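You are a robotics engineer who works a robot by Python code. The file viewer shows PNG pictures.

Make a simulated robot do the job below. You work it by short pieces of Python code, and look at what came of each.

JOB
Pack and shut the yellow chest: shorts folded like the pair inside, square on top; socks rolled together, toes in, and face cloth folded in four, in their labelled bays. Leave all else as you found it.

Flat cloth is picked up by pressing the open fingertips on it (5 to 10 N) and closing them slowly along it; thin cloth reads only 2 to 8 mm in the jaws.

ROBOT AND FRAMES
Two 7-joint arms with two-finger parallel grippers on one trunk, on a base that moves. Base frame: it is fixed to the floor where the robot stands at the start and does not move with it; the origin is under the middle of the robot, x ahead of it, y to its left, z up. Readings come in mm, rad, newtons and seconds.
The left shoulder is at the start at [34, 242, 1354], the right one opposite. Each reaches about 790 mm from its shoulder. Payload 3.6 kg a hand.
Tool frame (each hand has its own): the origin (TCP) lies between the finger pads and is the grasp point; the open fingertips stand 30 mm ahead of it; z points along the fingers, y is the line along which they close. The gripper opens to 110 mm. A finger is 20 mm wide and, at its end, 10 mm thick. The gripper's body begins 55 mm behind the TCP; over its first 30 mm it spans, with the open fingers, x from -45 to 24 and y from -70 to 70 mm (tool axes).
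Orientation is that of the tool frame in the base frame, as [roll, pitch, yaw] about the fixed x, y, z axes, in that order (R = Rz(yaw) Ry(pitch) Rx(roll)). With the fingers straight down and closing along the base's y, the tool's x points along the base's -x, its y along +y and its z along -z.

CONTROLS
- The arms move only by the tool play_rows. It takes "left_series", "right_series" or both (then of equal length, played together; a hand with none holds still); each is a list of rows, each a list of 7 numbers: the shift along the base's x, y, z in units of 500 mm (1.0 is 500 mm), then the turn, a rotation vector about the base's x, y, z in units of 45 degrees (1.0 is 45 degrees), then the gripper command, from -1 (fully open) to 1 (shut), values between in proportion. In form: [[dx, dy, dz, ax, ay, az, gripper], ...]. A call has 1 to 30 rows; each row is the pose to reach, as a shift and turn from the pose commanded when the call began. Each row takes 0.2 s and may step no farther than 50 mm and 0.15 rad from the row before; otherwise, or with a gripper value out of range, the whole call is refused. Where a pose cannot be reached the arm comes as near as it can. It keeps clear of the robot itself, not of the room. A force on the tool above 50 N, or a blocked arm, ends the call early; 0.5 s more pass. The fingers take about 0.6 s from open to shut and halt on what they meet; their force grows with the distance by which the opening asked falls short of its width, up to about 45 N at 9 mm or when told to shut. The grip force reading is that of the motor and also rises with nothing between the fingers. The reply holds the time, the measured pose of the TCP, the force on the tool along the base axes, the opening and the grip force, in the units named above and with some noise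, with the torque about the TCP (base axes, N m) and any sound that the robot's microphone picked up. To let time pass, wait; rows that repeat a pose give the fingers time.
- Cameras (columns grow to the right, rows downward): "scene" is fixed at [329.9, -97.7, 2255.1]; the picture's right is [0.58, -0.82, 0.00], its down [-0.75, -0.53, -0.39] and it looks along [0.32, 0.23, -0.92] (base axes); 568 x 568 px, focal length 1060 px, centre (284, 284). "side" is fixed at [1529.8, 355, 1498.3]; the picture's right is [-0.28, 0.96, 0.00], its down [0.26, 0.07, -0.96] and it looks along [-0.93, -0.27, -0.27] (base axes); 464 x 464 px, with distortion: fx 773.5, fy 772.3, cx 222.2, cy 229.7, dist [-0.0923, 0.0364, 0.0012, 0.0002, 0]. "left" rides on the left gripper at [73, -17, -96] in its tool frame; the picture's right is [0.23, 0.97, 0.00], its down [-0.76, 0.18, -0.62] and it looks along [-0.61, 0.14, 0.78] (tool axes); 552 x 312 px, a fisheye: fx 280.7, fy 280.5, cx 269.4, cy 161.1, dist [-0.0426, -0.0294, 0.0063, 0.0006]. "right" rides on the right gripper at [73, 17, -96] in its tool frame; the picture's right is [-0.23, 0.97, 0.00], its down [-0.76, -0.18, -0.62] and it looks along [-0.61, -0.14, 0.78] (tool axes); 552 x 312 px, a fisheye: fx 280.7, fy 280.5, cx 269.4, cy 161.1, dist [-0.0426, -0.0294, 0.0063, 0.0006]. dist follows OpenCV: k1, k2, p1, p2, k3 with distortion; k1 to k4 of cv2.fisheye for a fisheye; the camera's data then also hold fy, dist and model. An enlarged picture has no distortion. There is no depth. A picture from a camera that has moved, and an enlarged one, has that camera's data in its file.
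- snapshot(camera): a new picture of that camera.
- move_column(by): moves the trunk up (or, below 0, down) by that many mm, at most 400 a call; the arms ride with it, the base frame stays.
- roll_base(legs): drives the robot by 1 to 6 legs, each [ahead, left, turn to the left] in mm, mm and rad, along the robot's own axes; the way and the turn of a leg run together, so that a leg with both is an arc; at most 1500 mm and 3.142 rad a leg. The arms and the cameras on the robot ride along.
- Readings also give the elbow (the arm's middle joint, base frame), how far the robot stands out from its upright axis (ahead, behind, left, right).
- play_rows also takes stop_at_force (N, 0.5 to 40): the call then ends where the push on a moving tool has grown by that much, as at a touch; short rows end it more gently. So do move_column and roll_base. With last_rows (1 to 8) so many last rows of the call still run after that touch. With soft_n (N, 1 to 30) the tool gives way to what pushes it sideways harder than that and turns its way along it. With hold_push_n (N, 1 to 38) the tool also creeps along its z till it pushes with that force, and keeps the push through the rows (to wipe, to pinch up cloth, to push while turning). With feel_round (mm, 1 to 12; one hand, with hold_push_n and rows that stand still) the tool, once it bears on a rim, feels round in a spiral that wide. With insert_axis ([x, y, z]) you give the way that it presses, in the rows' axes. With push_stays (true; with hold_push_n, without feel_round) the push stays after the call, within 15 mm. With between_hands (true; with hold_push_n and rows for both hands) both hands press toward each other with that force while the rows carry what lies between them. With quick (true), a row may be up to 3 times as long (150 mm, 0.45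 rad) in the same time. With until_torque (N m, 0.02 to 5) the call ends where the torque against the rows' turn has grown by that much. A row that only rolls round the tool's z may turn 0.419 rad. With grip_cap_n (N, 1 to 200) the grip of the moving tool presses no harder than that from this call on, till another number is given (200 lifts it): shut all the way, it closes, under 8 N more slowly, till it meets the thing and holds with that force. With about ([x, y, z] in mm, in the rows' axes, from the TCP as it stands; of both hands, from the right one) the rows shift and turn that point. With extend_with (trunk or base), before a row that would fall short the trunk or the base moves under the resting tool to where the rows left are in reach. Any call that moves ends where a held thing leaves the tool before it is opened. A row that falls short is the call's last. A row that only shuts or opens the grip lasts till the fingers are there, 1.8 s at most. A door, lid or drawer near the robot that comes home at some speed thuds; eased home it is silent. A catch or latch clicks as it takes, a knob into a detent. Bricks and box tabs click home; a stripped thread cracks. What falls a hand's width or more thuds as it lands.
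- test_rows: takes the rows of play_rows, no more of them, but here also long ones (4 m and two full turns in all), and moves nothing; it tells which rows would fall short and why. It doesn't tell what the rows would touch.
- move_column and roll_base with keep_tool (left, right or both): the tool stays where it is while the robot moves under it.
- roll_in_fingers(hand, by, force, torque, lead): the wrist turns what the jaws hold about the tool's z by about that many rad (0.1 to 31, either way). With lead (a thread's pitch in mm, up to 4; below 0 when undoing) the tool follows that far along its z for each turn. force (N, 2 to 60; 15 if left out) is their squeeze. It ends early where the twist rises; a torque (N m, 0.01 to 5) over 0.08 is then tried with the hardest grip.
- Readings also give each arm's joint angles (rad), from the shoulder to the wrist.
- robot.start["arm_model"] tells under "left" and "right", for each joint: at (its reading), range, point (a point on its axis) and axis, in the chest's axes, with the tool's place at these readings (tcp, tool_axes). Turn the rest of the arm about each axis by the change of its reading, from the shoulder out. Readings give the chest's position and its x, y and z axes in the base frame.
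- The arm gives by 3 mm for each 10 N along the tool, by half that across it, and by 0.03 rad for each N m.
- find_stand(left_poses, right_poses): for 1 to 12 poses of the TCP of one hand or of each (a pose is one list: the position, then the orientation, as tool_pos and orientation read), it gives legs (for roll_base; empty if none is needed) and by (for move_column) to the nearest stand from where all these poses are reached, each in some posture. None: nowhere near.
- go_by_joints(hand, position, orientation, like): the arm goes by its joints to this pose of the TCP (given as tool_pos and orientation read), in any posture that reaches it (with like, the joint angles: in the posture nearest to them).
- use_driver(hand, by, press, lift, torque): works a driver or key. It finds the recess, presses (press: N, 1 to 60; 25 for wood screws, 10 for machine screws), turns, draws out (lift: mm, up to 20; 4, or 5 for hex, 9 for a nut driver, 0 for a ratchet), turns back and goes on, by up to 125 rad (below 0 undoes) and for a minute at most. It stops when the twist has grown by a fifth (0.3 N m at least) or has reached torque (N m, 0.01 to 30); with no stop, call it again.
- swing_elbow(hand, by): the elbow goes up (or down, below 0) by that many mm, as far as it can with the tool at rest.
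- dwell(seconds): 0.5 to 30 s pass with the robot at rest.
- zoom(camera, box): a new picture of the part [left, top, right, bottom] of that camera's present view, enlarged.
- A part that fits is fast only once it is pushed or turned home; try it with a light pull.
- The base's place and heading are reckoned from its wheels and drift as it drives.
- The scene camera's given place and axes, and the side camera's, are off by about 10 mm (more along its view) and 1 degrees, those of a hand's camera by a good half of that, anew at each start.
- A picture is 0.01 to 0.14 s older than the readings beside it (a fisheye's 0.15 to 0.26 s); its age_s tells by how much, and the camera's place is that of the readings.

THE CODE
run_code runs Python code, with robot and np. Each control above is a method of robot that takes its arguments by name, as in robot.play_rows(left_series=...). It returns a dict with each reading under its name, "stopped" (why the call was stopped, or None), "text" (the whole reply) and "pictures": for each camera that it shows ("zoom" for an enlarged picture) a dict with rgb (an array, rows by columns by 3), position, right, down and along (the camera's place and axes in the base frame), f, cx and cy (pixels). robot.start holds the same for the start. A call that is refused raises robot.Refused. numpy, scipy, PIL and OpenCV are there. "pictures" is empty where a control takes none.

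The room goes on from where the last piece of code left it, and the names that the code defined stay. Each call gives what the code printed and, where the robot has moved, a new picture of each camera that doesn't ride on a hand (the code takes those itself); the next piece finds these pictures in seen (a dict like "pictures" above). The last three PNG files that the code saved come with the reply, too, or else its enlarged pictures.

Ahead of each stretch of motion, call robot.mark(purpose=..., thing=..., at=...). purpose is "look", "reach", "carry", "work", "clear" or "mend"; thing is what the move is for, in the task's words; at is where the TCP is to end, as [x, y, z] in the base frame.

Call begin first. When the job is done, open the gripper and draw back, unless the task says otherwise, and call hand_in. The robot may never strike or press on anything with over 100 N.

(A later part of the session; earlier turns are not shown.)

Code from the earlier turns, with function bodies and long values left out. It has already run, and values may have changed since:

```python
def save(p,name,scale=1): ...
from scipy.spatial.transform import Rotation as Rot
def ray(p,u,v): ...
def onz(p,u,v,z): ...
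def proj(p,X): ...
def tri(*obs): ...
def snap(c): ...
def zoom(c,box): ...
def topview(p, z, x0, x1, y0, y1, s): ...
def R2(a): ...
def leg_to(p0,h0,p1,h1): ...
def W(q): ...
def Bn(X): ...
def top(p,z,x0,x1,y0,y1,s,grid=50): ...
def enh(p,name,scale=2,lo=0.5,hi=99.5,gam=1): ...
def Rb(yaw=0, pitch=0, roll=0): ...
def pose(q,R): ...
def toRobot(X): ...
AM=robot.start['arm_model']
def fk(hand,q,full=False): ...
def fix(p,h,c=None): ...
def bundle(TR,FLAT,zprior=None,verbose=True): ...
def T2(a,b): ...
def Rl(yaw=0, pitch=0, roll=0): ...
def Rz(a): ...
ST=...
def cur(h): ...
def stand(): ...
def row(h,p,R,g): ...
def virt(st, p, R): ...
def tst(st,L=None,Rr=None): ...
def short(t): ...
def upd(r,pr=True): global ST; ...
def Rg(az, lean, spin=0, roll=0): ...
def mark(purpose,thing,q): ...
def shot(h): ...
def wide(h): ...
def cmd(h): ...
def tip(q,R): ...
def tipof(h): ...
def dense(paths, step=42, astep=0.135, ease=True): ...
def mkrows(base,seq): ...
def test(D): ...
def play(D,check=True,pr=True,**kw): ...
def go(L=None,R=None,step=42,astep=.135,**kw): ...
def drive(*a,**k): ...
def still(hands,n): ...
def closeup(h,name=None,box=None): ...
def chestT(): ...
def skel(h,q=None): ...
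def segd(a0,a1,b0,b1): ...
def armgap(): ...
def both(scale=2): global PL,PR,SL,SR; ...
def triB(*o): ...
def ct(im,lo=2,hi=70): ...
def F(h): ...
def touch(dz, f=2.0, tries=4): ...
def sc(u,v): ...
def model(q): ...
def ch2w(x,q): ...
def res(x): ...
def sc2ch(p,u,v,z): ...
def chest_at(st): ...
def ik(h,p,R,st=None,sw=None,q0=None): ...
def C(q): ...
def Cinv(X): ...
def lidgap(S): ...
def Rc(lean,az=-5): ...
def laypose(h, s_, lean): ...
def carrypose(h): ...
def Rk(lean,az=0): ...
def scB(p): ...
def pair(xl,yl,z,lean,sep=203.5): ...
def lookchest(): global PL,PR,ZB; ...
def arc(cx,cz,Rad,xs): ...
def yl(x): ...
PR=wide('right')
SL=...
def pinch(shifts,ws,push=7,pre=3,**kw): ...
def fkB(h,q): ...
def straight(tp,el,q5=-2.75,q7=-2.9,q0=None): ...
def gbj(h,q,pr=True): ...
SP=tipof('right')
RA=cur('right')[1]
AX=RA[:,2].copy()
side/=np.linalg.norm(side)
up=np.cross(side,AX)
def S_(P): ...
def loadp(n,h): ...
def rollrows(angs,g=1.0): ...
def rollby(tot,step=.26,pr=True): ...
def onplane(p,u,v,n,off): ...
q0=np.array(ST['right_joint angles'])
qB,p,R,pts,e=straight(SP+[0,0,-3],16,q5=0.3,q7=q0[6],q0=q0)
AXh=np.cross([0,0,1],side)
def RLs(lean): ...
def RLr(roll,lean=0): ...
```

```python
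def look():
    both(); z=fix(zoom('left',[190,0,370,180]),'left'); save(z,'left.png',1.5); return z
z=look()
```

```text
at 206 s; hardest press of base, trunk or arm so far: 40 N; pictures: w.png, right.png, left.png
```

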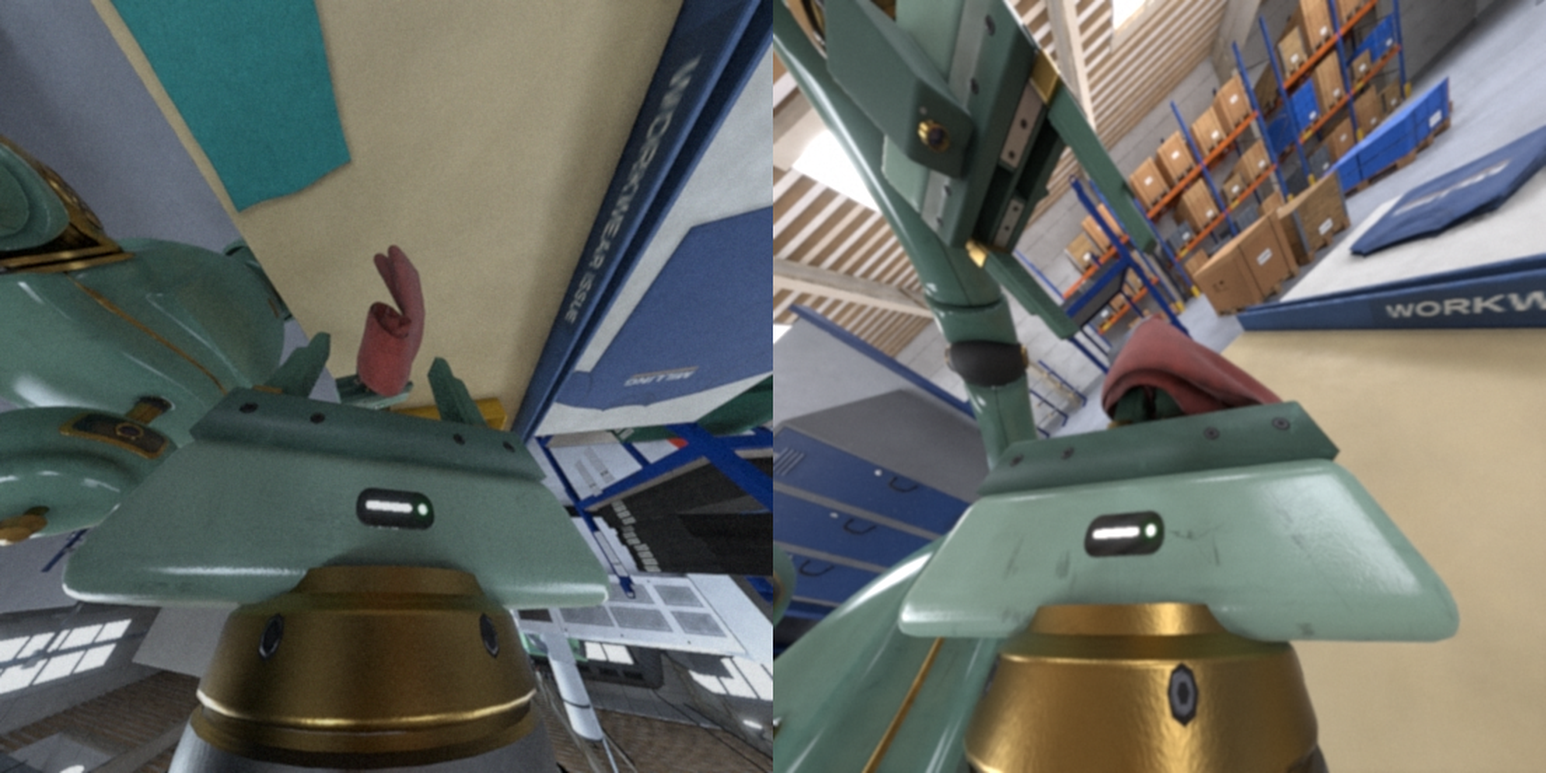

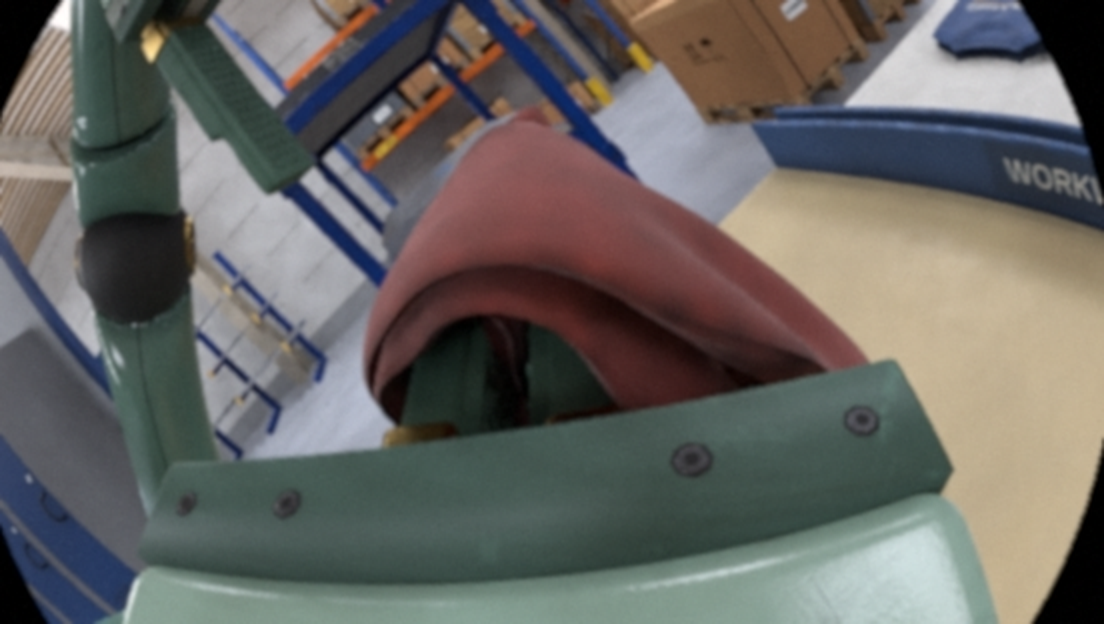

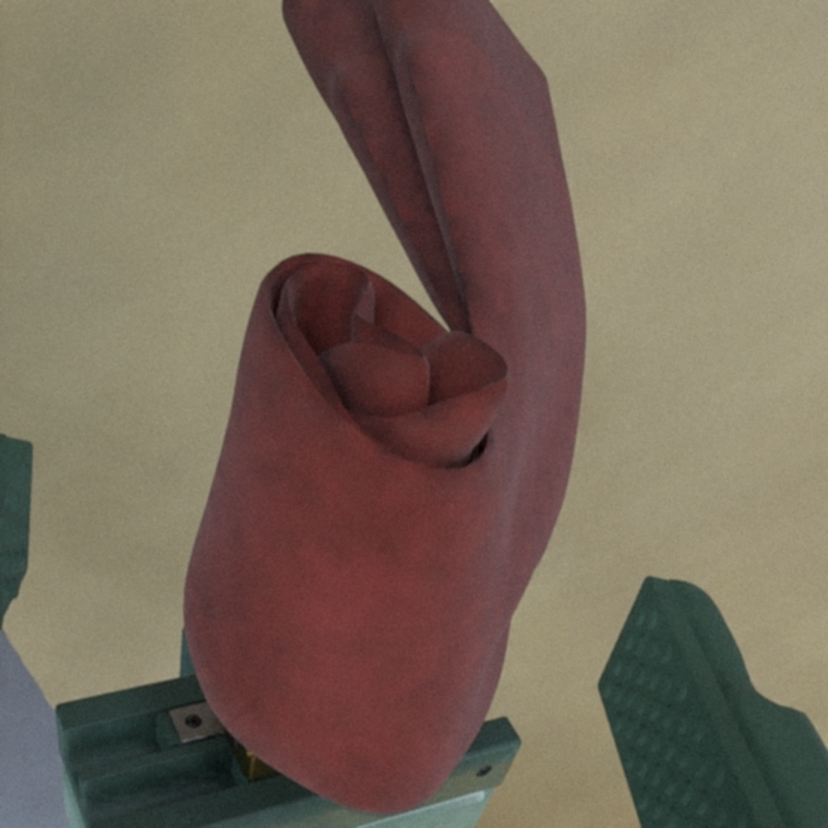

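```python
def axR(az,el,R0,roll):
    a=np.array([np.cos(np.radians(el))*np.cos(np.radians(az)),np.cos(np.radians(el))*np.sin(np.radians(az)),np.sin(np.radians(el))])
    z=R0[:,2]; az0=np.arctan2(z[1],z[0]); el0=np.arcsin(z[2]); s0=np.array([np.sin(az0),-np.cos(az0),0])
    R=Rz(np.radians(az)-az0)@Rot.from_rotvec(s0*(np.radians(el)-el0)).as_matrix()@R0
    assert np.allclose(R[:,2],a,atol=1e-6)
    return R@Rz(roll)
p0,R0_=cur('right'); T0=tipof('right'); print(np.degrees(np.arctan2(R0_[1,2],R0_[0,2])),np.degrees(np.arcsin(R0_[2,2])))
wp=[]
for az,el,ro in ((66,14,-.25),(69,19,-.7),(72,20,-1.4),(75,20,-2.3)):
    R_=axR(az,el,R0_,ro); wp.append((tip(SP+[0,0,-4],R_),R_,0))
D=dense({'right':wp},astep=.14); print(len(D['right']),test(D))
mark('work','socks',wp[-1][0])
r=play(D); z=look()
```

```text
64.05423557890063 7.245343564563141
18 every row is in reach
t=213.9 stand [-222.4, 1087.8, -11.1, 1055.5]
  left [334.9, 1094.9, 1237.0] z [-0.068, -0.12, -0.99] x [0.48, 0.87, -0.14] F [-0.3, 0.3, -0.1] T [-0.05, -0.03, 0.01] w 84.0 gf 0.1 q [2.71, 0.16, -1.95, 0.75, -1.8, 2.66, 0.82] elb [159.0, 1281.0, 1278.0]
  right [317.0, 1047.6, 1125.5] z [0.242, 0.908, 0.342] x [-0.92, 0.33, -0.22] F [0.1, -0.7, -0.6] T [0.06, 0.06, 0.09] w 6.5 gf 23.8 q [1.22, 0.21, -0.65, 1.78, -1.4, 0.67, -2.71] elb [96.0, 729.0, 883.0]
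  >> right joints allow a turn about the tool's z of: [6.283, -0.175] | hardest press of base, trunk or arm so far: 40 N | stops so far: 1
at 218 s; hardest press of base, trunk or arm so far: 40 N; pictures: scene, side, w.png, right.png, left.png
```

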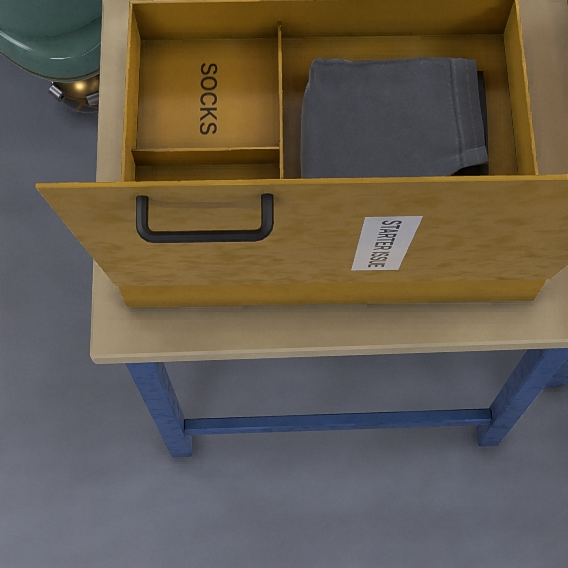

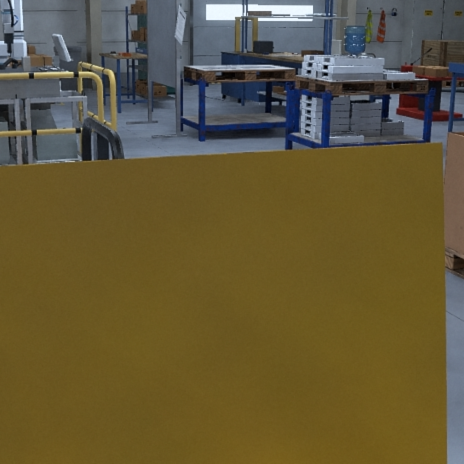

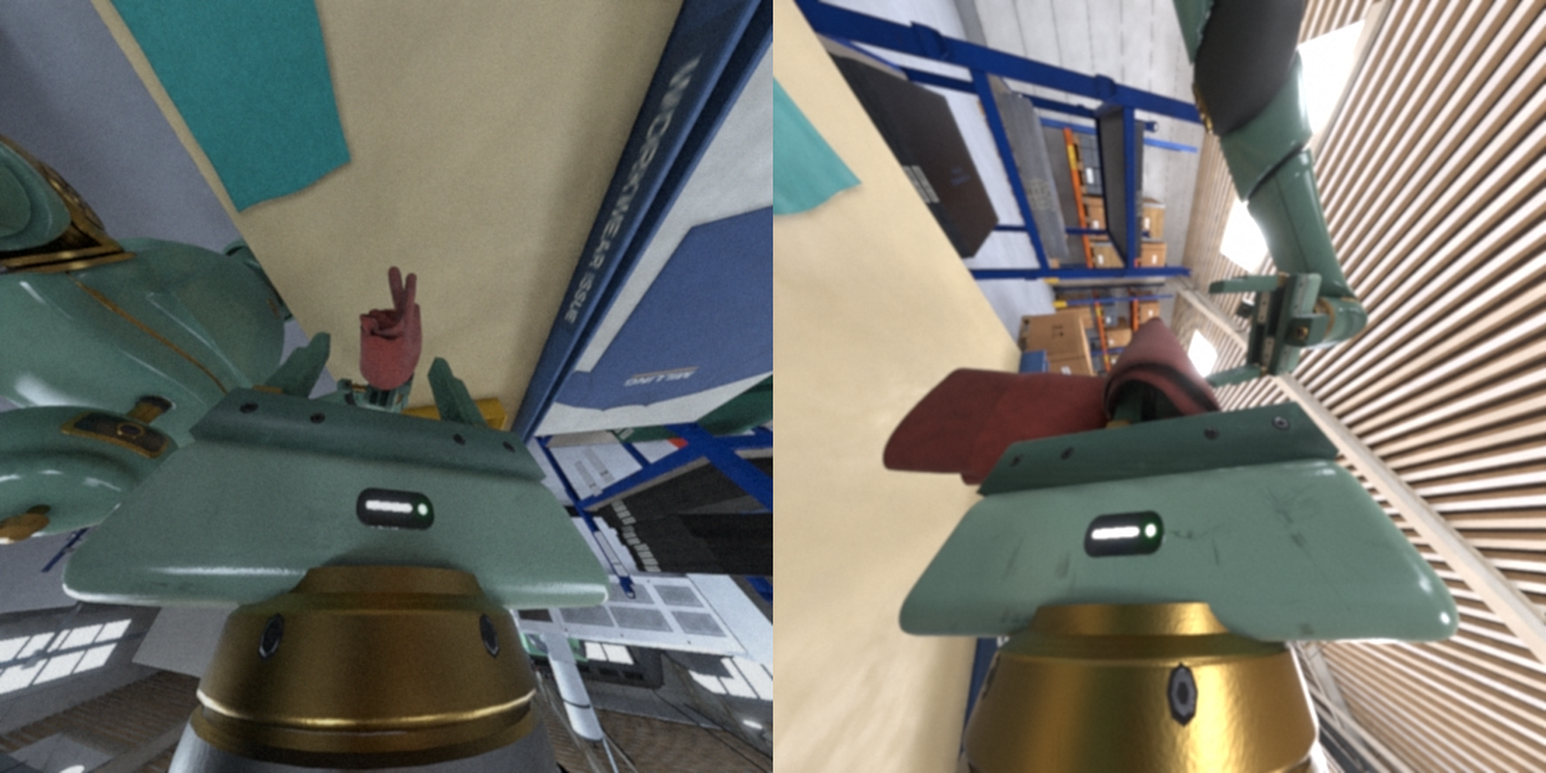

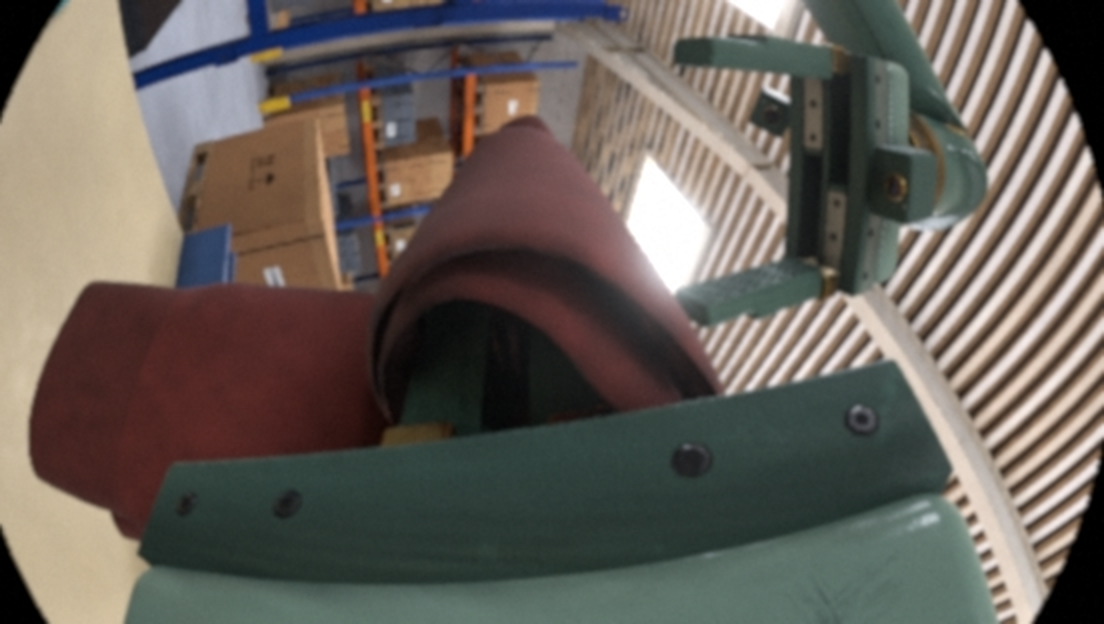

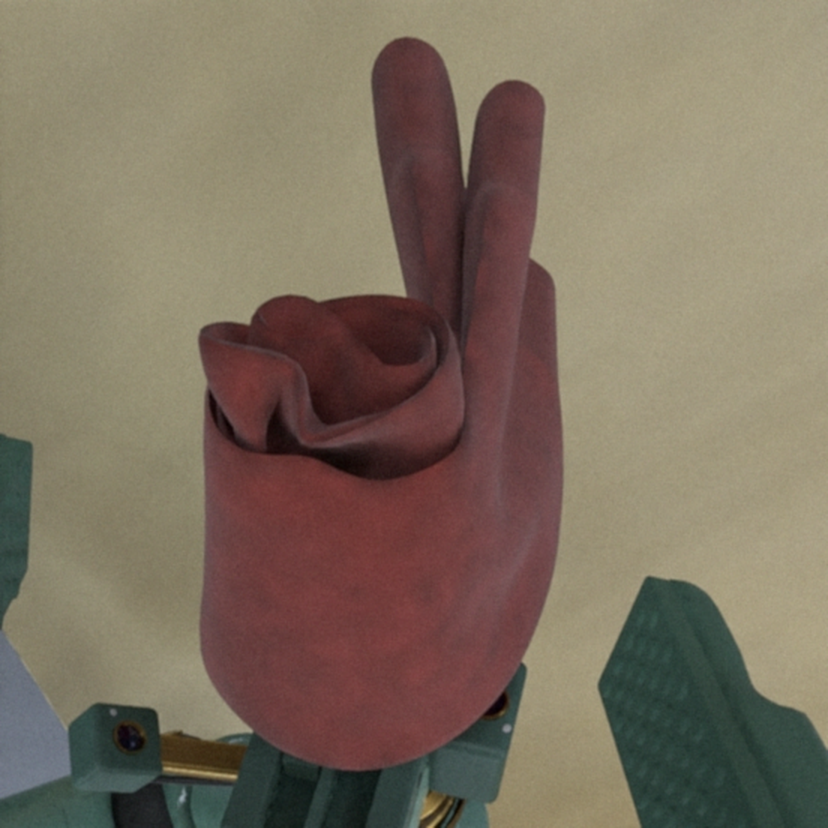

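```python
def frame():
    global SP,RA,AX,side,up,AXh
    SP=tipof('right'); RA=cur('right')[1]; AX=RA[:,2].copy()
    side=np.cross(AX,[0,0,1]); side/=np.linalg.norm(side); up=np.cross(side,AX); AXh=np.cross([0,0,1],side)
frame(); print('camR',S_(Bn(PR['position'])))
for u,v in ((88,283),(30,440),(40,478),(240,285),(370,293),(135,540)):
    print((u,v),[onplane(SR,u/2,v/2,side,s).tolist() for s in (10,20,30)])
print(triB((SL,(190+408/4.6),(38/4.6)),(SR,44,141.5)))
print(S_(triB((SL,(190+408/4.6),(38/4.6)),(SR,44,141.5))[0]))
def simik(q,poses,wts=np.ones(7),lam=.02,kl=0):
    rg=np.array(AM['right']['range']); q=np.array(q,float); out=[]
    for p,R in poses:
        for it in range(4):
            p0,R0,_=fkB('right',q); e=np.r_[(p-p0)/1000,.3*Rot.from_matrix(R@R0.T).as_rotvec()]
            J=np.zeros((6,7))
            for j in range(7):
                d=q.copy(); d[j]+=1e-4; p1,R1,_=fkB('right',d); J[:,j]=np.r_[(p1-p0)/1000,.3*Rot.from_matrix(R1@R0.T).as_rotvec()]/1e-4
            Wi=np.diag(1/wts); q=np.clip(q+Wi@J.T@np.linalg.solve(J@Wi@J.T+lam**2*.01*np.eye(6),e),rg[:,0],rg[:,1])
        out.append(q.copy())
    return np.array(out)
qs=simik([2.04,.56,-1.57,1.92,-.88,-.12,.02],[(a[0],a[1]) for a in D['right']])
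print(qs[::3].round(2),qs[-1].round(2),skel('right',qs[-1])[1].round())
```

```text
camR [-127.3  -75.4    1.2]
(88, 283) [[-0.7, 10.0, -160.2], [14.1, 20.0, -179.1], [28.9, 30.0, -197.9]]
(30, 440) [[-73.9, 10.0, -133.8], [-67.7, 20.0, -149.6], [-61.4, 30.0, -165.4]]
(40, 478) [[-84.5, 10.0, -119.9], [-79.4, 20.0, -134.0], [-74.4, 30.0, -148.2]]
(240, 285) [[-5.4, 10.0, -83.0], [8.9, 20.0, -92.9], [23.1, 30.0, -102.8]]
(370, 293) [[-10.1, 10.0, -40.0], [3.7, 20.0, -44.8], [17.4, 30.0, -49.6]]
(135, 540) [[-91.7, 10.0, -76.9], [-87.6, 20.0, -86.1], [-83.4, 30.0, -95.2]]
(array([ 337.7, 1101.3,  999.4]), [7.6, 7.6])
[ -19.3    6.1 -138.1]
[[ 1.98  0.57 -1.52  1.93 -0.95 -0.11 -0.02]
 [ 1.5   0.47 -1.05  1.9  -1.39  0.17 -0.42]
 [ 1.32  0.35 -0.84  1.86 -1.37  0.38 -1.08]
 [ 1.27  0.29 -0.76  1.83 -1.38  0.48 -1.58]
 [ 1.24  0.25 -0.71  1.81 -1.39  0.57 -2.05]
 [ 1.22  0.22 -0.67  1.79 -1.4   0.64 -2.5 ]] [ 1.22  0.21 -0.65  1.78 -1.41  0.67 -2.72] [ 96. 729. 882.]
at 218 s; hardest press of base, trunk or arm so far: 40 N; pictures: none, as the robot has not moved
```

```python
def jacB(h,q):
    c,A=chestT(); p,R,pts,axs=fk(h,q,True); axs=np.array(axs); pts=np.array(pts)
    J=np.vstack([np.cross(axs,p-pts).T/1000,.3*axs.T]); J[:3]=A@J[:3]; J[3:]=A@J[3:]
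    return A@p+c,A@R,J,pts@A.T+c
def simik(q,poses,h='right',its=3):
    rg=np.array(AM[h]['range']); q=np.array(q,float); out=[]; E=[]; err=[]
    for p,R in poses:
        for it in range(its):
            p0,R0,J,pts=jacB(h,q); e=np.r_[(p-p0)/1000,.3*Rot.from_matrix(R@R0.T).as_rotvec()]
            q=np.clip(q+J.T@np.linalg.solve(J@J.T+4e-6*np.eye(6),e),rg[:,0],rg[:,1])
        out.append(q.copy()); E.append(pts[3]); err.append(np.linalg.norm(e)*1000)
    return np.array(out),np.array(E),np.array(err)
qs,E,er=simik([2.04,.56,-1.57,1.92,-.88,-.12,.02],[(a[0],a[1]) for a in D['right']]); print(qs[-1].round(2))
q0=np.array(ST['right_joint angles']); R0_=cmd('right')[1]; T0=SP.copy()
def path(ws,dT=np.zeros(3)):
    wp=[]
    for i,(az,el,ro) in enumerate(ws):
        R_=axR(az,el,R0_,ro); wp.append((tip(T0+dT*(i+1)/len(ws),R_),R_,0))
    return dense({'right':wp},astep=.14)
for ws in ([(60,18,-.1),(48,16,-.4),(42,14,-.9),(40,10,-1.5)],
           [(62,14,-.1),(52,10,-.4),(48,12,-1.),(46,14,-1.7)],
           [(64,10,-.1),(56,4,-.4),(52,8,-1.1),(52,18,-2.)],
           [(64,10,-.1),(56,0,-.3),(50,4,-1.1),(50,16,-2.)]):
    D2=path(ws); qs,E,er=simik(q0,[(a[0],a[1]) for a in D2['right']])
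    print(ws,len(qs)); print(np.c_[qs[:,4:],E,er][1::2].round(2))
```

```text
[ 1.22  0.21 -0.65  1.78 -1.41  0.67 -2.72]
[(60, 18, -0.1), (48, 16, -0.4), (42, 14, -0.9), (40, 10, -1.5)] 15
[[-1.7900e+00  4.0000e-01 -2.2400e+00  9.2730e+01  6.9760e+02  8.9923e+02
   8.6000e-01]
 [-2.5300e+00  5.3000e-01 -1.8300e+00  9.1510e+01  7.0682e+02  8.8991e+02
   1.7000e-01]
 [-2.8600e+00  7.2000e-01 -1.8800e+00  9.2810e+01  7.2379e+02  8.8030e+02
   9.1600e+00]
 [-2.8600e+00  8.2000e-01 -2.0900e+00  9.6770e+01  7.2398e+02  8.8597e+02
   4.8870e+01]
 [-2.8600e+00  9.3000e-01 -2.3300e+00  9.9080e+01  7.3036e+02  8.8554e+02
   8.3800e+01]
 [-2.8600e+00  9.8000e-01 -2.5700e+00  1.0386e+02  7.2459e+02  8.9672e+02
   8.6610e+01]
 [-2.8600e+00  1.0300e+00 -2.7600e+00  1.0946e+02  7.1476e+02  9.1393e+02
   9.6630e+01]]
[(62, 14, -0.1), (52, 10, -0.4), (48, 12, -1.0), (46, 14, -1.7)] 16
[[-1.7800e+00  4.4000e-01 -2.2300e+00  9.6050e+01  6.9057e+02  9.1128e+02
   6.9000e-01]
 [-2.4100e+00  5.6000e-01 -1.8500e+00  9.8800e+01  6.8549e+02  9.2166e+02
   1.0000e-01]
 [-2.7100e+00  7.1000e-01 -1.8700e+00  1.0275e+02  6.8883e+02  9.2577e+02
   0.0000e+00]
 [-2.8500e+00  7.0000e-01 -1.9700e+00  1.0366e+02  6.8187e+02  9.3597e+02
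   0.0000e+00]
 [-2.8600e+00  7.1000e-01 -2.1500e+00  1.0389e+02  6.8042e+02  9.3838e+02
   3.1150e+01]
 [-2.8600e+00  7.4000e-01 -2.4200e+00  1.0371e+02  6.8442e+02  9.3293e+02
   4.6040e+01]
 [-2.8600e+00  7.6000e-01 -2.7200e+00  1.0276e+02  6.9128e+02  9.2310e+02
   5.4430e+01]
 [-2.8600e+00  7.8000e-01 -2.9900e+00  1.0070e+02  7.0233e+02  9.0851e+02
   5.1740e+01]]
[(64, 10, -0.1), (56, 4, -0.4), (52, 8, -1.1), (52, 18, -2.0)] 18
[[-1.7300e+00  5.0000e-01 -2.2700e+00  9.9380e+01  6.8660e+02  9.2154e+02
   3.7000e-01]
 [-2.2100e+00  5.7000e-01 -1.9300e+00  1.0336e+02  6.6929e+02  9.5337e+02
   2.0000e-02]
 [-2.4600e+00  6.7000e-01 -1.9400e+00  1.0638e+02  6.6590e+02  9.6801e+02
   0.0000e+00]
 [-2.6000e+00  6.4000e-01 -2.0400e+00  1.0536e+02  6.6084e+02  9.7527e+02
   0.0000e+00]
 [-2.7400e+00  6.1000e-01 -2.1500e+00  1.0427e+02  6.5693e+02  9.8057e+02
   0.0000e+00]
 [-2.8600e+00  5.9000e-01 -2.2700e+00  1.0331e+02  6.5591e+02  9.7957e+02
   9.6500e+00]
 [-2.8600e+00  5.8000e-01 -2.5400e+00  1.0197e+02  6.6254e+02  9.6134e+02
   3.7400e+01]
 [-2.8600e+00  5.4000e-01 -2.8800e+00  9.8830e+01  6.7435e+02  9.3521e+02
   3.8110e+01]
 [-2.8600e+00  4.8000e-01 -3.0000e+00  9.6070e+01  6.8071e+02  9.2177e+02
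   5.3540e+01]]
[(64, 10, -0.1), (56, 0, -0.3), (50, 4, -1.1), (50, 16, -2.0)] 18
[[-1.74000e+00  5.00000e-01 -2.26000e+00  9.93600e+01  6.85790e+02
   9.22390e+02  4.00000e-01]
 [-2.24000e+00  6.40000e-01 -1.87000e+00  1.06090e+02  6.66450e+02
   9.66050e+02  1.00000e-01]
 [-2.44000e+00  7.40000e-01 -1.89000e+00  1.09180e+02  6.61140e+02
   9.88960e+02  0.00000e+00]
 [-2.58000e+00  7.20000e-01 -2.00000e+00  1.08000e+02  6.56110e+02
   9.98640e+02  0.00000e+00]
 [-2.72000e+00  7.00000e-01 -2.10000e+00  1.06830e+02  6.52300e+02
   1.00614e+03  0.00000e+00]
 [-2.86000e+00  6.80000e-01 -2.22000e+00  1.05870e+02  6.50890e+02
   1.00626e+03  8.89000e+00]
 [-2.86000e+00  6.80000e-01 -2.47000e+00  1.05320e+02  6.56150e+02
   9.86590e+02  4.83100e+01]
 [-2.86000e+00  6.40000e-01 -2.83000e+00  1.02680e+02  6.68870e+02
   9.52290e+02  5.62800e+01]
 [-2.86000e+00  5.80000e-01 -3.00000e+00  9.89700e+01  6.80170e+02
   9.28130e+02  6.53200e+01]]
at 218 s; hardest press of base, trunk or arm so far: 40 N; pictures: none, as the robot has not moved
```

```python
np.set_printoptions(suppress=True,linewidth=170)
def simik(q,poses,h='right',its=3,m=.02):
    rg=np.array(AM[h]['range'])+[m,-m]; q=np.array(q,float); out=[]; E=[]; err=[]
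    for p,R in poses:
        for it in range(its):
            p0,R0,J,pts=jacB(h,q); e=np.r_[(p-p0)/1000,.3*Rot.from_matrix(R@R0.T).as_rotvec()]
            free=np.ones(7,bool); dq=np.zeros(7)
            for k in range(3):
                Jf=J[:,free]; dq[free]=Jf.T@np.linalg.solve(Jf@Jf.T+4e-5*np.eye(6),e-J[:,~free]@dq[~free])
                bad=free&((q+dq<rg[:,0])|(q+dq>rg[:,1]))
                if not bad.any(): break
                dq[bad]=np.clip(q+dq,rg[:,0],rg[:,1])[bad]-q[bad]; free&=~bad
            q=np.clip(q+dq,rg[:,0],rg[:,1])
        p0,R0,J,pts=jacB(h,q); e=np.r_[(p-p0)/1000,.3*Rot.from_matrix(R@R0.T).as_rotvec()]
        out.append(q.copy()); E.append(pts[3]); err.append(np.linalg.norm(e)*1000)
    return np.array(out),np.array(E),np.array(err)
for ws in ([(67,14,-.1),(61,9,-.4),(58,9,-1.0),(58,11,-1.7)],
           [(66,12,-.1),(60,6,-.4),(57,7,-1.1),(56,10,-1.9)],
           [(66,12,-.1),(60,8,-.4),(56,8,-1.1),(54,10,-2.1)],):
    D2=path(ws); qs,E,er=simik(q0,[(a[0],a[1]) for a in D2['right']])
    print(ws,len(qs),test(D2)); print(np.c_[qs[:,4:],E,er][::-2][::-1].round(2))
```

```text
[(67, 14, -0.1), (61, 9, -0.4), (58, 9, -1.0), (58, 11, -1.7)] 15 every row is in reach
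[[ -1.48   0.61  -2.62  96.8  716.63 890.88   0.  ]
 [ -1.89   0.48  -2.23  99.24 681.05 927.62   0.  ]
 [ -2.19   0.54  -2.16 101.46 673.14 942.79   0.  ]
 [ -2.29   0.5   -2.27 101.33 665.38 954.57   0.  ]
 [ -2.41   0.48  -2.38 101.06 659.38 964.76   0.  ]
 [ -2.5    0.42  -2.5  100.19 652.95 975.82   0.  ]
 [ -2.6    0.37  -2.62  99.21 647.67 985.8    0.  ]
 [ -2.69   0.34  -2.7   98.52 644.53 992.33   0.  ]]
[(66, 12, -0.1), (60, 6, -0.4), (57, 7, -1.1), (56, 10, -1.9)] 17 every row is in reach
[[  -1.48    0.61   -2.61   97.24  715.77  892.15    0.  ]
 [  -1.92    0.5    -2.15  100.63  676.95  935.68    0.  ]
 [  -2.22    0.59   -2.08  103.94  668.61  956.05    0.  ]
 [  -2.31    0.55   -2.2   103.28  661.07  968.04    0.  ]
 [  -2.41    0.51   -2.31  102.38  654.91  978.69    0.  ]
 [  -2.52    0.48   -2.42  101.43  650.    987.97    0.  ]
 [  -2.63    0.44   -2.53  100.4   645.94  996.1     0.  ]
 [  -2.75    0.41   -2.65   99.45  642.78 1002.82    0.  ]
 [  -2.84    0.39   -2.74   98.83  641.08 1006.39    0.  ]]
[(66, 12, -0.1), (60, 8, -0.4), (56, 8, -1.1), (54, 10, -2.1)] 18 every row is in reach
[[  -1.72    0.5    -2.31   99.09  688.36  919.1     0.  ]
 [  -2.1     0.52   -2.1   101.37  673.18  942.51    0.  ]
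 [  -2.3     0.54   -2.14  102.36  667.09  954.39    0.  ]
 [  -2.42    0.52   -2.25  102.22  660.44  966.11    0.  ]
 [  -2.55    0.51   -2.36  101.98  655.46  975.99    0.  ]
 [  -2.66    0.49   -2.47  101.35  649.8   988.23    0.  ]
 [  -2.78    0.47   -2.59  100.62  645.36  999.13    0.  ]
 [  -2.84    0.47   -2.8   100.52  645.14  999.45    0.  ]
 [  -2.84    0.45   -2.98   99.77  643.26 1002.69    4.17]]
at 218 s; hardest press of base, trunk or arm so far: 40 N; pictures: scene, side
```

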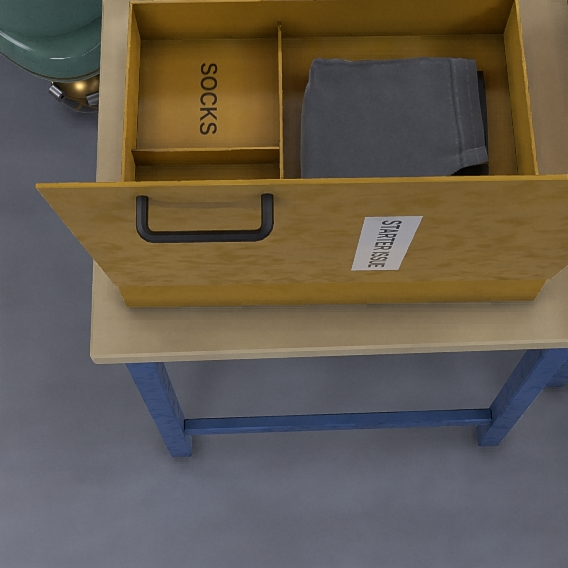

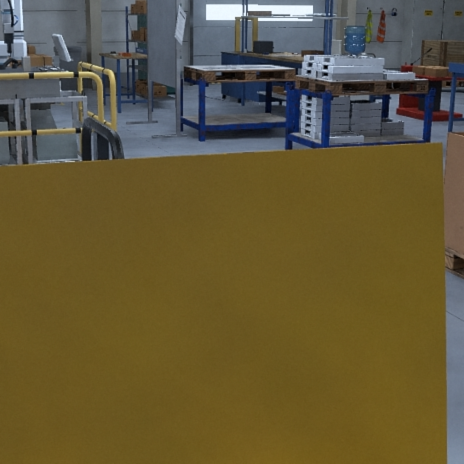

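```python
ws=[(66,13,-.1),(60,9,-.4),(58,9,-1.1),(57,10,-2.0)]
D2=path(ws); P=[(a[0],a[1]) for a in D2['right']]; pe,Re=P[-1]
qs,E,er=simik(q0,P+[(pe-Re[:,2]*s,Re) for s in (20,40,60,80,100)])
print(np.c_[qs[:,4:],E,er][-7:].round(2),E[:,2].min())
assert E[:,2].min()>880
mark('work','socks',pe)
r=play(D2); z=look(); frame()
```

```text
[[  -2.81    0.35   -2.77   98.15  639.38 1009.97    0.  ]
 [  -2.84    0.35   -2.8    97.96  638.67 1012.18    0.  ]
 [  -2.83    0.33   -2.8    84.67  622.85 1009.9     0.  ]
 [  -2.82    0.32   -2.79   70.    607.51 1008.21    0.  ]
 [  -2.8     0.29   -2.78   53.89  592.72 1007.15    0.  ]
 [  -2.79    0.26   -2.77   36.3   578.62 1006.8     0.  ]
 [  -2.77    0.22   -2.76   17.19  565.37 1007.24    0.  ]] 891.773789974522
t=221.9 stand [-222.4, 1087.8, -11.1, 1055.5]
  left [334.7, 1094.8, 1237.0] z [-0.067, -0.118, -0.991] x [0.48, 0.87, -0.14] F [-0.2, 0.7, 0.0] T [-0.1, -0.03, 0.02] w 84.0 gf 0.0 q [2.71, 0.16, -1.95, 0.75, -1.8, 2.66, 0.82] elb [159.0, 1281.0, 1278.0]
  right [308.3, 1049.9, 1130.9] z [0.538, 0.825, 0.173] x [0.6, -0.23, -0.77] F [0.5, -0.4, -0.5] T [0.06, 0.05, 0.12] w 6.5 gf 23.9 q [1.69, 0.54, -1.21, 2.04, -2.83, 0.36, -2.82] elb [98.0, 639.0, 1011.0]
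  >> right joints allow a turn about the tool's z of: [6.283, -0.175] | hardest press of base, trunk or arm so far: 40 N | stops so far: 1
at 227 s; hardest press of base, trunk or arm so far: 40 N; pictures: scene, side, w.png, right.png, left.png
```

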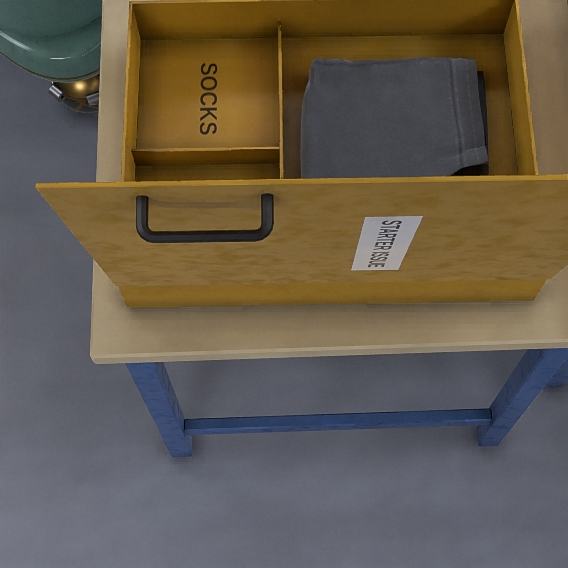

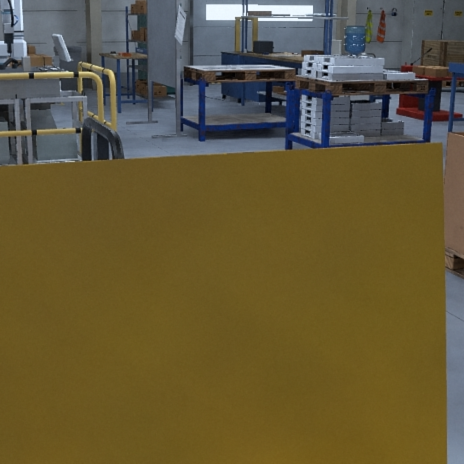

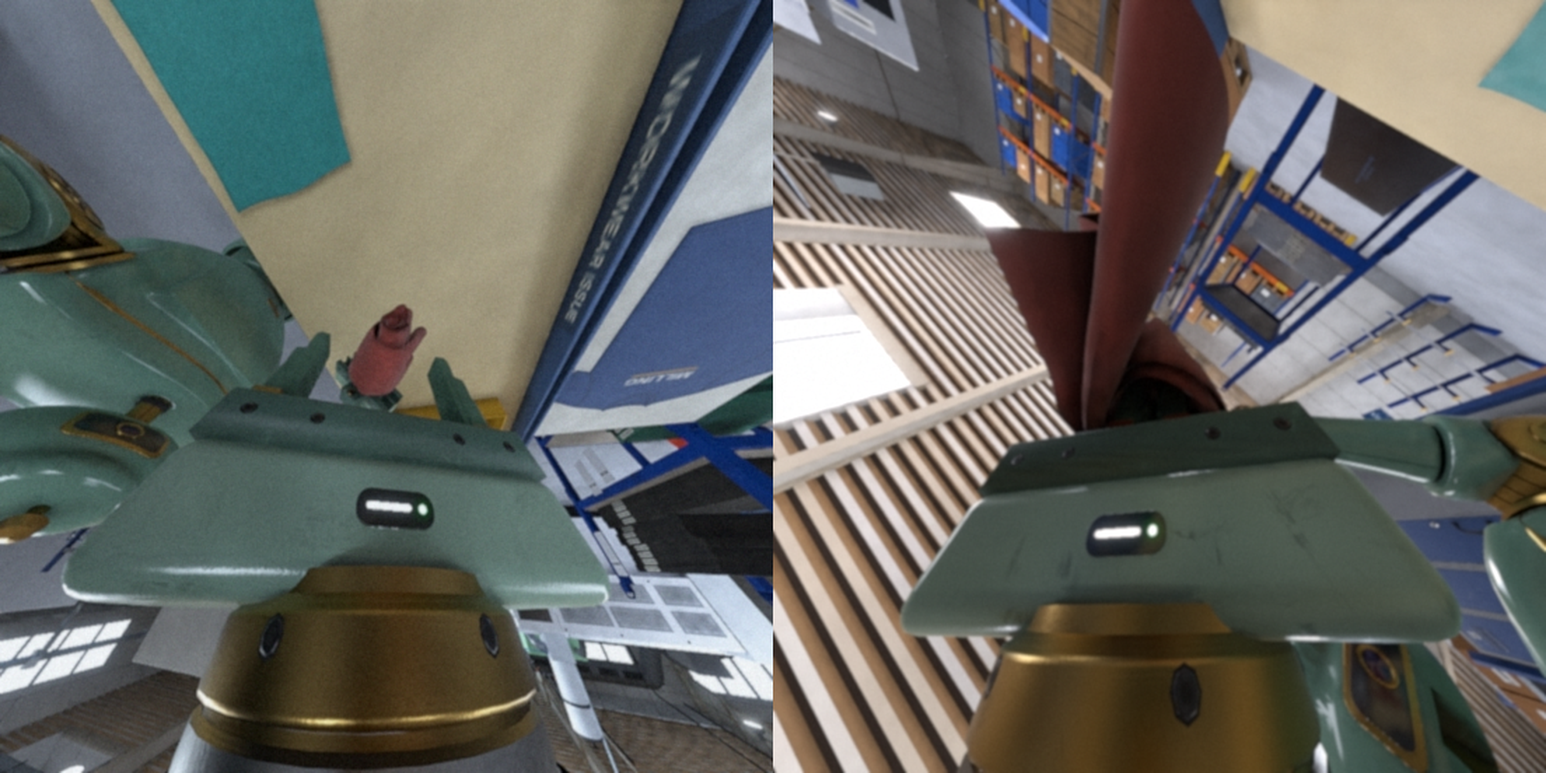

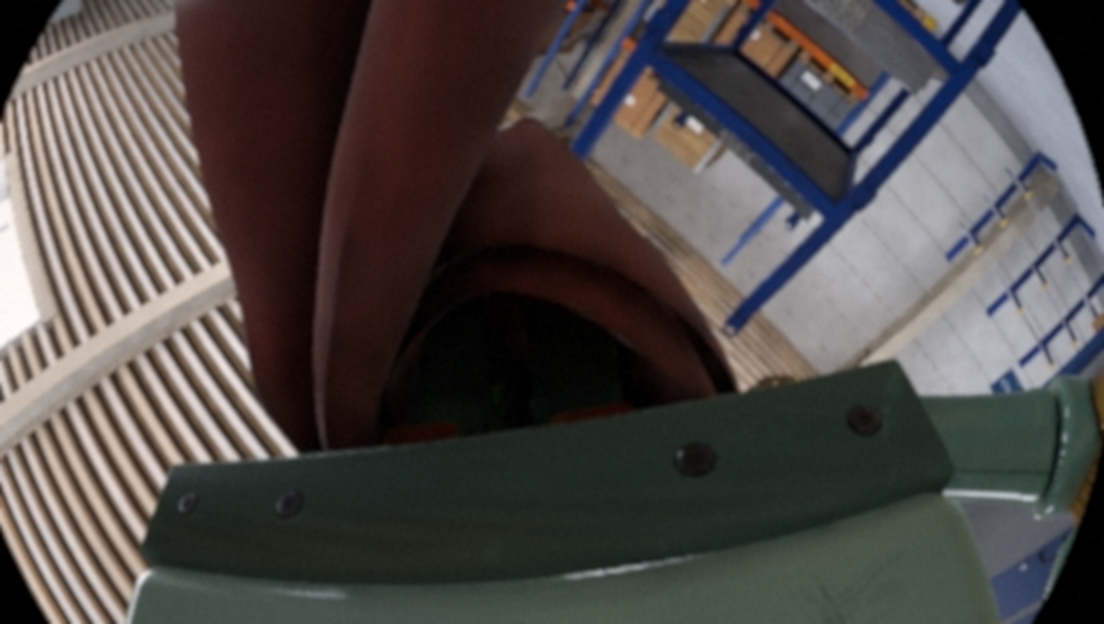

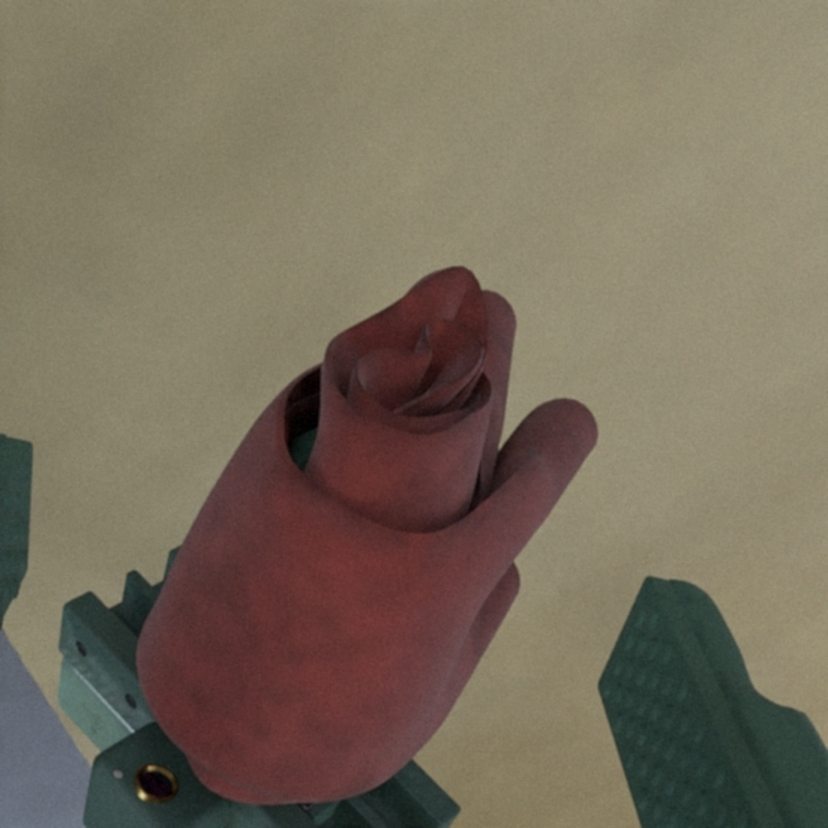

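```python
for nm,(u,v),h in (('outer edge top',(400,528),26),('edge -side',(288,400),0),('-side mid',(195,515),0),('-side near',(140,650),0),('+side mid',(505,575),0),('+side near',(440,735),0),('near top',(270,803),28),('core tip',(460,268),-10),('core top',(420,432),15),('tail',(590,420),-70),('tail',(590,420),-90),('tail2',(505,300),-100)):
    print(nm,onplane(z,u/1.5,v/1.5,up,h))
print('camR',S_(Bn(PR['position'])))
k=552/773
X,e=triB((z,590/1.5,415/1.5),(PR,(985-773)*k,229*k)); print(S_(X),e)
RT=np.c_[AX,side,-up]
wpL=[(tip(SP-10*AX+40*up+4*side,RT),RT,90),(tip(SP-18*AX+5*up+4*side,RT),RT,88),(tip(SP-18*AX-30*up+4*side,RT),RT,80)]
D=dense({'left':wpL},step=20); print(len(D['left']),test(D))
qs,E,er=simik(ST['left_joint angles'],[(a[0],a[1]) for a in D['left']],'left'); print(qs[-1].round(2),E[-1].round(),er.max())
```

```text
outer edge top [ 4.6 13.9 26. ]
edge -side [  4.8 -10.5   0. ]
-side mid [-31.  -22.8   0. ]
-side near [-81.3 -28.5  -0. ]
+side mid [-23.5  46.7   0. ]
+side near [-85.9  54.3   0. ]
near top [-94.4  12.1  28. ]
core tip [ 35.3  12.9 -10. ]
core top [17.8 12.6 15. ]
tail [-26.   72.7 -70. ]
tail [-39.3  80.4 -90. ]
tail2 [ -18.4   44.8 -100. ]
camR [-126.8   31.5  -68.4]
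[-29.5  79.3 -53.8] [16.7, 16.7]
8 every row is in reach
[ 2.58  0.2  -1.78  1.24 -1.91  2.35  1.31] [ 186. 1287. 1251.] 0.0005493387028071044
at 230 s; hardest press of base, trunk or arm so far: 40 N; pictures: scene, side
```

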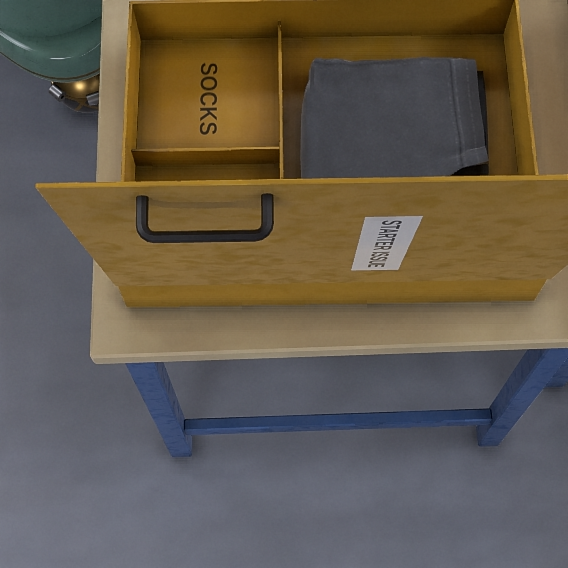

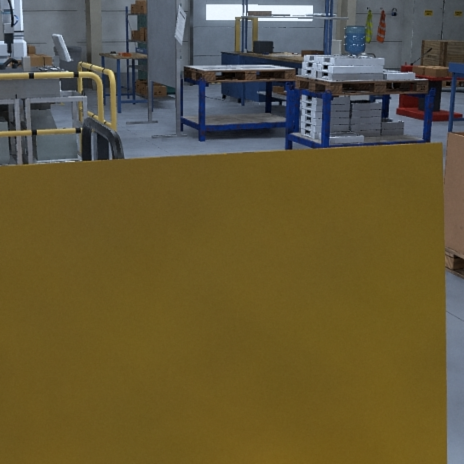

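```python
wpL=[(tip(SP-10*AX+42*up+11*side,RT),RT,104),(tip(SP-17*AX+5*up+13*side,RT),RT,106),(tip(SP-17*AX-32*up+13*side,RT),RT,104),(tip(SP-17*AX-33*up+9*side,RT),RT,70)]
D=dense({'left':wpL},step=20)
mark('reach','socks',wpL[-1][0])
r=play(D); z=look()
```

```text
t=233.9 stand [-222.5, 1087.9, -11.1, 1055.5]
  left [322.4, 1056.6, 1126.8] z [0.094, 0.15, -0.984] x [0.54, 0.82, 0.18] F [1.5, 0.7, 0.9] T [-0.09, 0.21, 0.02] w 69.9 gf 0.0 q [2.58, 0.19, -1.79, 1.24, -1.9, 2.34, 1.32] elb [187.0, 1285.0, 1249.0]
  right [308.3, 1049.9, 1131.0] z [0.538, 0.825, 0.174] x [0.6, -0.23, -0.77] F [0.7, -0.3, -0.5] T [0.07, 0.05, 0.13] w 6.5 gf 23.8 q [1.69, 0.54, -1.21, 2.04, -2.83, 0.36, -2.82] elb [98.0, 639.0, 1011.0]
  >> left joints allow a turn about the tool's z of: [4.363, -1.92] | hardest press of base, trunk or arm so far: 40 N | stops so far: 1
at 237 s; hardest press of base, trunk or arm so far: 40 N; pictures: scene, side, w.png, right.png, left.png
```

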